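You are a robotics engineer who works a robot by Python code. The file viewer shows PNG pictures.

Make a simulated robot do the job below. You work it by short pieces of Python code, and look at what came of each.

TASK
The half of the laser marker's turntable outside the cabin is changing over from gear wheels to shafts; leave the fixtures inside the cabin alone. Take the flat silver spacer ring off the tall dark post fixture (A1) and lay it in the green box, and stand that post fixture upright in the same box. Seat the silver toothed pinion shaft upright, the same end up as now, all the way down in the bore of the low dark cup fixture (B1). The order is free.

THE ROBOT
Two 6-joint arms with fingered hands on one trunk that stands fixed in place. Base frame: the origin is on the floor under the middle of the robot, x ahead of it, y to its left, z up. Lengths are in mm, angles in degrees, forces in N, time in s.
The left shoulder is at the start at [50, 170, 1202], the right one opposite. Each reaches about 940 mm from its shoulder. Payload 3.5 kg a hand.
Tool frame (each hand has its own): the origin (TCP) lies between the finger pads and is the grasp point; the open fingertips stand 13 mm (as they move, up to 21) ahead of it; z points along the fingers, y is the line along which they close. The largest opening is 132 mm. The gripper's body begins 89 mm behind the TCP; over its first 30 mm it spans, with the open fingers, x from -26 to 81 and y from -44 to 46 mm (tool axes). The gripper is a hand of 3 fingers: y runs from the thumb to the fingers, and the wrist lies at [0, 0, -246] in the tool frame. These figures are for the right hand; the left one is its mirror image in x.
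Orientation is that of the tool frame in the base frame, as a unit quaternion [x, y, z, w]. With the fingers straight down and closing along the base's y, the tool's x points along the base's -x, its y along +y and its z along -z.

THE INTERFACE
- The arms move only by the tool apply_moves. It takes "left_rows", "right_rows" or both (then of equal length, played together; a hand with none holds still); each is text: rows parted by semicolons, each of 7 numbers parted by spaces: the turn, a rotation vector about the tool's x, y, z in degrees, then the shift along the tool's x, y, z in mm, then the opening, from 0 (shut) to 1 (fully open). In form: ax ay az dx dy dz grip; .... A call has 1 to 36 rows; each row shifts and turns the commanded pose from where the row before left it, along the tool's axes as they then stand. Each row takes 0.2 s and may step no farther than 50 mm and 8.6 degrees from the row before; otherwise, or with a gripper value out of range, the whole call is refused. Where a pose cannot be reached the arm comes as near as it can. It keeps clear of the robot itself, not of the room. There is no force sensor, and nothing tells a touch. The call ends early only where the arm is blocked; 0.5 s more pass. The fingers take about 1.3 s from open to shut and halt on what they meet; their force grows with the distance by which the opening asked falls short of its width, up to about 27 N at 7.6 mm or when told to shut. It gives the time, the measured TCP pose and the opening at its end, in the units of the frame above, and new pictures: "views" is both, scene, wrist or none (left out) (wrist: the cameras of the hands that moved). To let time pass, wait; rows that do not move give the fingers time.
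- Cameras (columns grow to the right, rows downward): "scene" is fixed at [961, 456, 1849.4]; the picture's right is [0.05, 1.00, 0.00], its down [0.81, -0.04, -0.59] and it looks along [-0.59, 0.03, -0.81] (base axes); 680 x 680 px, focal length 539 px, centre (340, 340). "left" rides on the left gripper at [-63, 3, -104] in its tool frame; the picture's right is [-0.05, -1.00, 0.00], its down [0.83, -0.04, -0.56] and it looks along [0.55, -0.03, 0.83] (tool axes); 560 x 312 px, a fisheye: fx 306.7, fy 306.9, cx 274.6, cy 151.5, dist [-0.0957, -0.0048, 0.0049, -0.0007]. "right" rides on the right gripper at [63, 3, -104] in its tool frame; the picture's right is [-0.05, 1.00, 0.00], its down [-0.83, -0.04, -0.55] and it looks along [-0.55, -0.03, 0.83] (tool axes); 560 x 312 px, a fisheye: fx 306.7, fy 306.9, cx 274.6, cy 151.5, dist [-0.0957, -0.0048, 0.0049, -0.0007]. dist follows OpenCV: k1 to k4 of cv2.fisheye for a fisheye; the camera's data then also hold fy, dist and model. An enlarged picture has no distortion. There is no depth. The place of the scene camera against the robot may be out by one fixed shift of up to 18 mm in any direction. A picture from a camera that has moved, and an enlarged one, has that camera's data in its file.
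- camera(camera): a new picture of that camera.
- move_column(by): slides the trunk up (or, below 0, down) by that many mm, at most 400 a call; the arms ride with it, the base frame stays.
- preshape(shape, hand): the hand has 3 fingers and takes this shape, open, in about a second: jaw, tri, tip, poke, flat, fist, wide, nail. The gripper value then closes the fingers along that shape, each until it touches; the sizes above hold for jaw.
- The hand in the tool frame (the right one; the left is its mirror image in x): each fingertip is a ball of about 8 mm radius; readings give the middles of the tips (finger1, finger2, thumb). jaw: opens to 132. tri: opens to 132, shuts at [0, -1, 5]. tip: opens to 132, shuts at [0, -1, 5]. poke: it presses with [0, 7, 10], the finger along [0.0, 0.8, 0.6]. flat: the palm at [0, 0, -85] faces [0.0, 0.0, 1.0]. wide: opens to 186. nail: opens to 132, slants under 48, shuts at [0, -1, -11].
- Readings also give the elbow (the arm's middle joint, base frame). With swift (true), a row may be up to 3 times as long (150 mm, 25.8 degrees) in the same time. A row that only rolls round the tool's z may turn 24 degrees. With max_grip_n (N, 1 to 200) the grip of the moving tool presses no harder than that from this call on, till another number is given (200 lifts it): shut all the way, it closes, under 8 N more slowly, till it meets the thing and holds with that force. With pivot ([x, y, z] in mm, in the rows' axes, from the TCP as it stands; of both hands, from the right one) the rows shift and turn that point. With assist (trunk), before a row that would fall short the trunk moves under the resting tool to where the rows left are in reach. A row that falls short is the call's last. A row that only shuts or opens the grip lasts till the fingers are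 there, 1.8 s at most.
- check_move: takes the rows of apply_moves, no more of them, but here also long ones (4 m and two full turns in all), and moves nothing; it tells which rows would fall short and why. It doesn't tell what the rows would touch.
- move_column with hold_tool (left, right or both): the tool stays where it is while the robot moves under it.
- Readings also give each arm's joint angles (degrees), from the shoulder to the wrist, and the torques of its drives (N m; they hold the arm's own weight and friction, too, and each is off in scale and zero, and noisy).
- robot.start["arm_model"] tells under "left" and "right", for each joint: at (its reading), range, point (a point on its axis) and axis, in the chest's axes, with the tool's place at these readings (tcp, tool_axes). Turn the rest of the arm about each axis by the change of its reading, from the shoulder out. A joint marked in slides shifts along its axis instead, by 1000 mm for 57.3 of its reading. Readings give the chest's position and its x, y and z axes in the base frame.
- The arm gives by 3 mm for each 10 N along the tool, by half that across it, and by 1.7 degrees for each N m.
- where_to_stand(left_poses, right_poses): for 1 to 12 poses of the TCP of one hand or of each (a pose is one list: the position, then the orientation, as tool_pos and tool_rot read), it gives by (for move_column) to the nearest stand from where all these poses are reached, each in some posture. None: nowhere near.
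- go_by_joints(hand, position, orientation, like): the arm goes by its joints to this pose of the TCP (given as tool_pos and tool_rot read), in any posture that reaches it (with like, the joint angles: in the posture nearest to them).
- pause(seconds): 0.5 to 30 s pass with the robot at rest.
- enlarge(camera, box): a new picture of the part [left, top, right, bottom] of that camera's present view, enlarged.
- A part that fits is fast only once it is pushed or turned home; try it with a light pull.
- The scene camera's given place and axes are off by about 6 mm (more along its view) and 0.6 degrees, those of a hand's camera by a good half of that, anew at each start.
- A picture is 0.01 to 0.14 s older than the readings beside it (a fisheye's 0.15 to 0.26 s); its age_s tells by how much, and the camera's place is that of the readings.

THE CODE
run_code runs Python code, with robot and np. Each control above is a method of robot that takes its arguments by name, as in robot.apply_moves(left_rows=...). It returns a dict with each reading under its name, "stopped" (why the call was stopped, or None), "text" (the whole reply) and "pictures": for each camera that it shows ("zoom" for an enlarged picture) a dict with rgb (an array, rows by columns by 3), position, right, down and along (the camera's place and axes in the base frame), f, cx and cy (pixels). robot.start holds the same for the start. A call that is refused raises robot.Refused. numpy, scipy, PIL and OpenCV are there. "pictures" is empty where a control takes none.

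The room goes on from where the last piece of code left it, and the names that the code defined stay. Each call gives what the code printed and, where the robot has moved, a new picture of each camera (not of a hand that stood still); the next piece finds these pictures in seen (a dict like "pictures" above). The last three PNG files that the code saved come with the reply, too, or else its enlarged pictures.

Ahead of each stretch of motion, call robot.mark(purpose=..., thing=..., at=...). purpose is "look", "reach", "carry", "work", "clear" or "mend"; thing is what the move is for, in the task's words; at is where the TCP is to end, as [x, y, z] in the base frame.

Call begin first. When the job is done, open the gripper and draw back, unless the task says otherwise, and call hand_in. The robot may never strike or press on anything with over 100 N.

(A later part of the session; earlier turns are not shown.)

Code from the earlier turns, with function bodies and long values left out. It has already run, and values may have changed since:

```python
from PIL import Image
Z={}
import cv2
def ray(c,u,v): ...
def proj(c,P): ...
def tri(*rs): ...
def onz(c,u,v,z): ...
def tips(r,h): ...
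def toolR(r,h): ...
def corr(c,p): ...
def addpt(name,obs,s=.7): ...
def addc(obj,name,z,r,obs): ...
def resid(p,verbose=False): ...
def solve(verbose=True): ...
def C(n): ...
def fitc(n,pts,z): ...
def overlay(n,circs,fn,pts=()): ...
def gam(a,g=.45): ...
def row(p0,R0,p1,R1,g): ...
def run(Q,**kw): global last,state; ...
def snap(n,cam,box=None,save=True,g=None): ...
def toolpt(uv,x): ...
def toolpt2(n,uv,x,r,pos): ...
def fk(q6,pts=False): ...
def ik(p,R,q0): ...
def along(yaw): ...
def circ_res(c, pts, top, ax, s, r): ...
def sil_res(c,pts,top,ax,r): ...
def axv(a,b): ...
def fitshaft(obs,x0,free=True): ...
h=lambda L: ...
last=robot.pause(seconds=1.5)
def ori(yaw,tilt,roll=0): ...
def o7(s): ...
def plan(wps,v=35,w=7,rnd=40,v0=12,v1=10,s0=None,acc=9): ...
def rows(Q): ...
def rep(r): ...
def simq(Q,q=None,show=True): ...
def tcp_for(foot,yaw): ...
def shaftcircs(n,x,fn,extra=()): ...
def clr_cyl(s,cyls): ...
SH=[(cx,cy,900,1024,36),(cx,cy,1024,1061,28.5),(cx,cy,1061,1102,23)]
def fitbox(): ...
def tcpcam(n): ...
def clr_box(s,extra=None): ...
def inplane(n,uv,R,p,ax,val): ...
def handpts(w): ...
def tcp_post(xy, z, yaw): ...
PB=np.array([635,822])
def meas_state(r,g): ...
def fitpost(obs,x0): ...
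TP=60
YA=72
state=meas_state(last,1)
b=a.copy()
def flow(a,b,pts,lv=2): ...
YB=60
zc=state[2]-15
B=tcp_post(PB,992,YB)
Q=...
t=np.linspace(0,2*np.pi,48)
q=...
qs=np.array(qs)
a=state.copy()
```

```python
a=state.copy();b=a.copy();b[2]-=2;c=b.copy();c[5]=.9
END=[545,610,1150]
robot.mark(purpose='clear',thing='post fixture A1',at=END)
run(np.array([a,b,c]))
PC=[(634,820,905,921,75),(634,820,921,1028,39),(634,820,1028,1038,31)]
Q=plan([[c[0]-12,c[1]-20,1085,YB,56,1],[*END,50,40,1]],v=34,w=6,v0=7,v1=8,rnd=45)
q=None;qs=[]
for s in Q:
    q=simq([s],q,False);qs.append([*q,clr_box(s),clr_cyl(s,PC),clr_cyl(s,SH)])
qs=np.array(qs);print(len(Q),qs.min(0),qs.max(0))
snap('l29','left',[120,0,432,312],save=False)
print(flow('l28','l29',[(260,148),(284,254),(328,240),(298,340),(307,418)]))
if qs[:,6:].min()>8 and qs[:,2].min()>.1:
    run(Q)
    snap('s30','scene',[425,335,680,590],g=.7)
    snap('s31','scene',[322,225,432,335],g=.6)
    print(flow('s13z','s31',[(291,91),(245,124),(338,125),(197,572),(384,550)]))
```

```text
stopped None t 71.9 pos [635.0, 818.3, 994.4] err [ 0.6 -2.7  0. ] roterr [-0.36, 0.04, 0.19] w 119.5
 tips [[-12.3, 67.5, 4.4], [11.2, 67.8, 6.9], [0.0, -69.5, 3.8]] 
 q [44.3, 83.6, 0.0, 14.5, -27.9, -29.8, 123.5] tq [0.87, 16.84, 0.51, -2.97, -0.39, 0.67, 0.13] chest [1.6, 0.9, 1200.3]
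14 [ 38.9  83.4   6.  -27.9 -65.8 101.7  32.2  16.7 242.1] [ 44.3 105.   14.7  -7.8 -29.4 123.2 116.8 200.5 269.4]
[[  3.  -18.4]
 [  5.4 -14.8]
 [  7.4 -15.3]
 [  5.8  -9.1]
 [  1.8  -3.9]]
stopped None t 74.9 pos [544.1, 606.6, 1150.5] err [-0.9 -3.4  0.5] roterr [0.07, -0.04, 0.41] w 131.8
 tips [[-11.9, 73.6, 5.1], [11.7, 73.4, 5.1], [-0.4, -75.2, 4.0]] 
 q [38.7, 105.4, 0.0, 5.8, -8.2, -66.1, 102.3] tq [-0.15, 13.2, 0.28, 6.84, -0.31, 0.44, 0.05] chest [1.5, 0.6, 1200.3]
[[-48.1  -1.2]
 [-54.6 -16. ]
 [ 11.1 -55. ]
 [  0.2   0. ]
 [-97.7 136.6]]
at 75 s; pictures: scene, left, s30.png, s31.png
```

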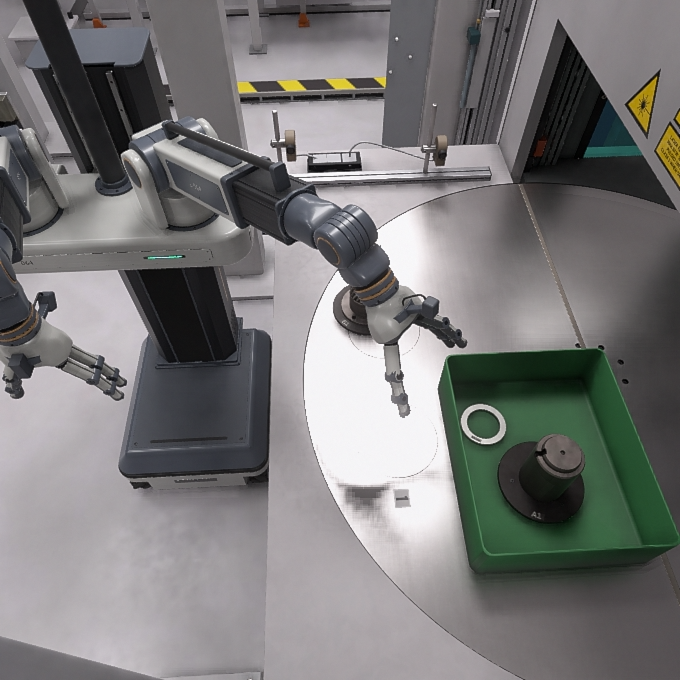

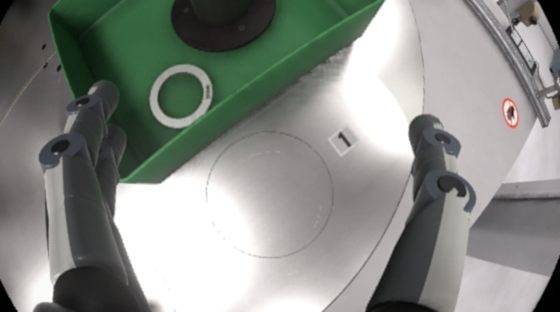

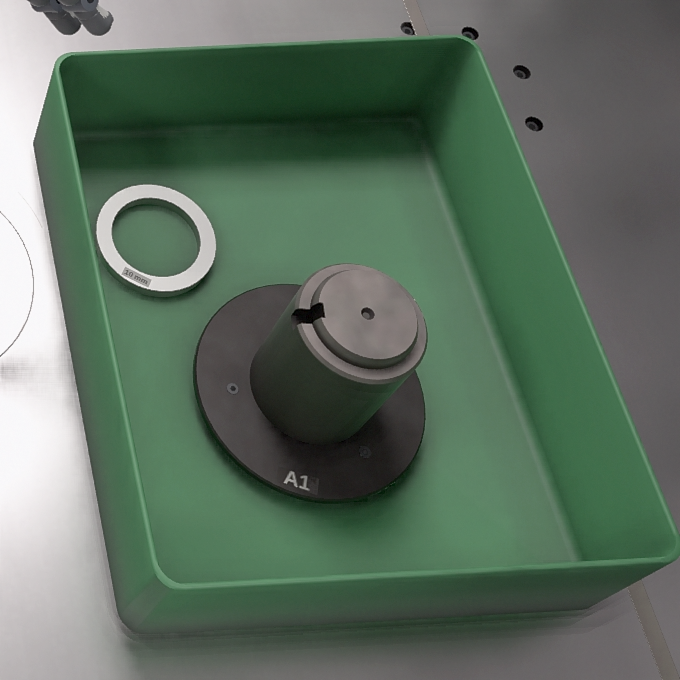

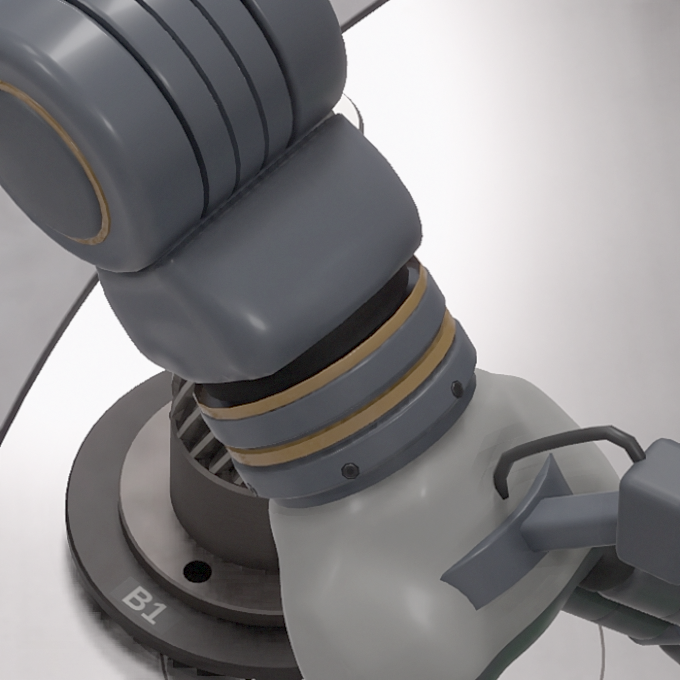

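```python
A_=gam(Z['s13z']['rgb'],.6);B_=gam(Z['s31']['rgb'],.6)
crop=lambda im,b:np.array(Image.fromarray(im).crop(b).resize((450,450),Image.LANCZOS))
Image.fromarray(np.vstack([np.hstack([crop(A_,(150,370,300,520)),crop(B_,(150,370,300,520))]),np.hstack([crop(A_,(290,60,390,160)),crop(B_,(290,60,390,160))])])).save('a.png')
print(flow('s13z','s31',[(185,425),(195,445),(205,460),(197,572)],0))
fitpost([('s30','c',[(196,365),(230,290),(280,284),(425,415),(400,474),(320,498),(240,462)],116.8,74.1,1),('s30','c',[(319,305),(368,269),(418,320),(372,359)],0,28.6,1)],[634,820,1038,0,0])
```

```text
[[ 0.5 -0.4]
 [ 0.5 -0.6]
 [ 0.1 -0.2]
 [ 0.2  0. ]]
res [ 1.  -4.8  1.7 -0.1  0.2  0.2 -0.5 -0.  -0.5 -0.  -0.4  0.2]
top [ 636.7  818.4 1041.6] lean [0.49, 0.3] foot [635.6 817.7 910.6]
at 75 s; pictures: a.png
```

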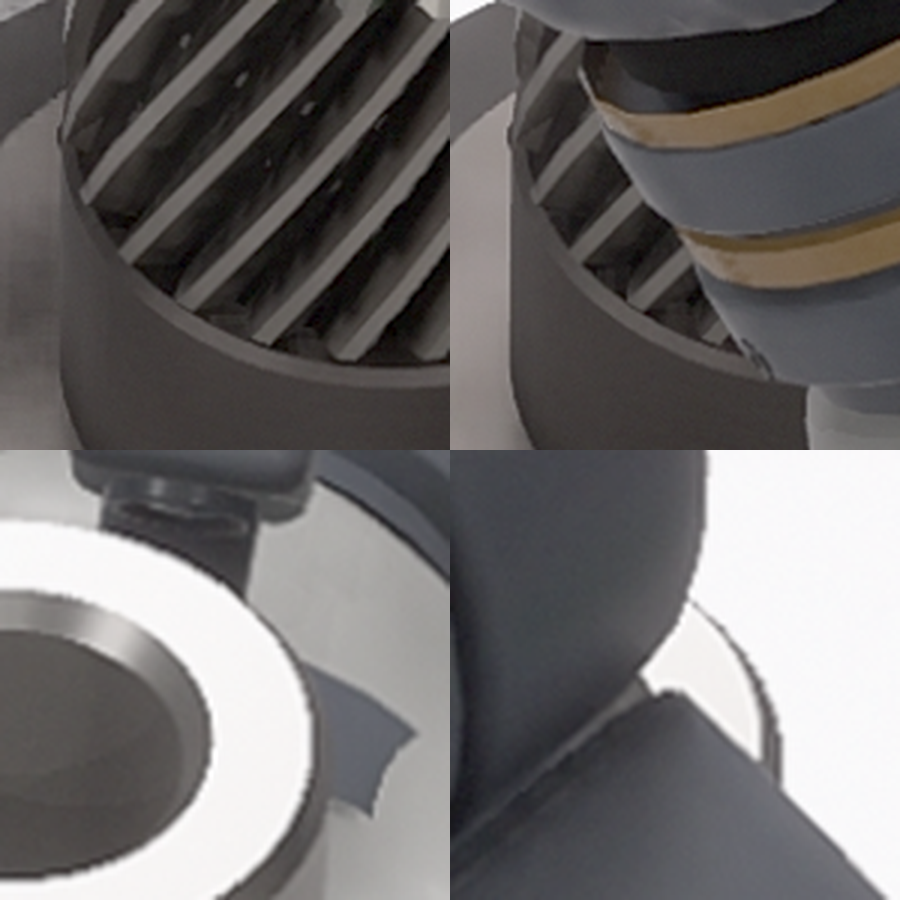

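Request:
hand_in()

```text
Handed in.
```

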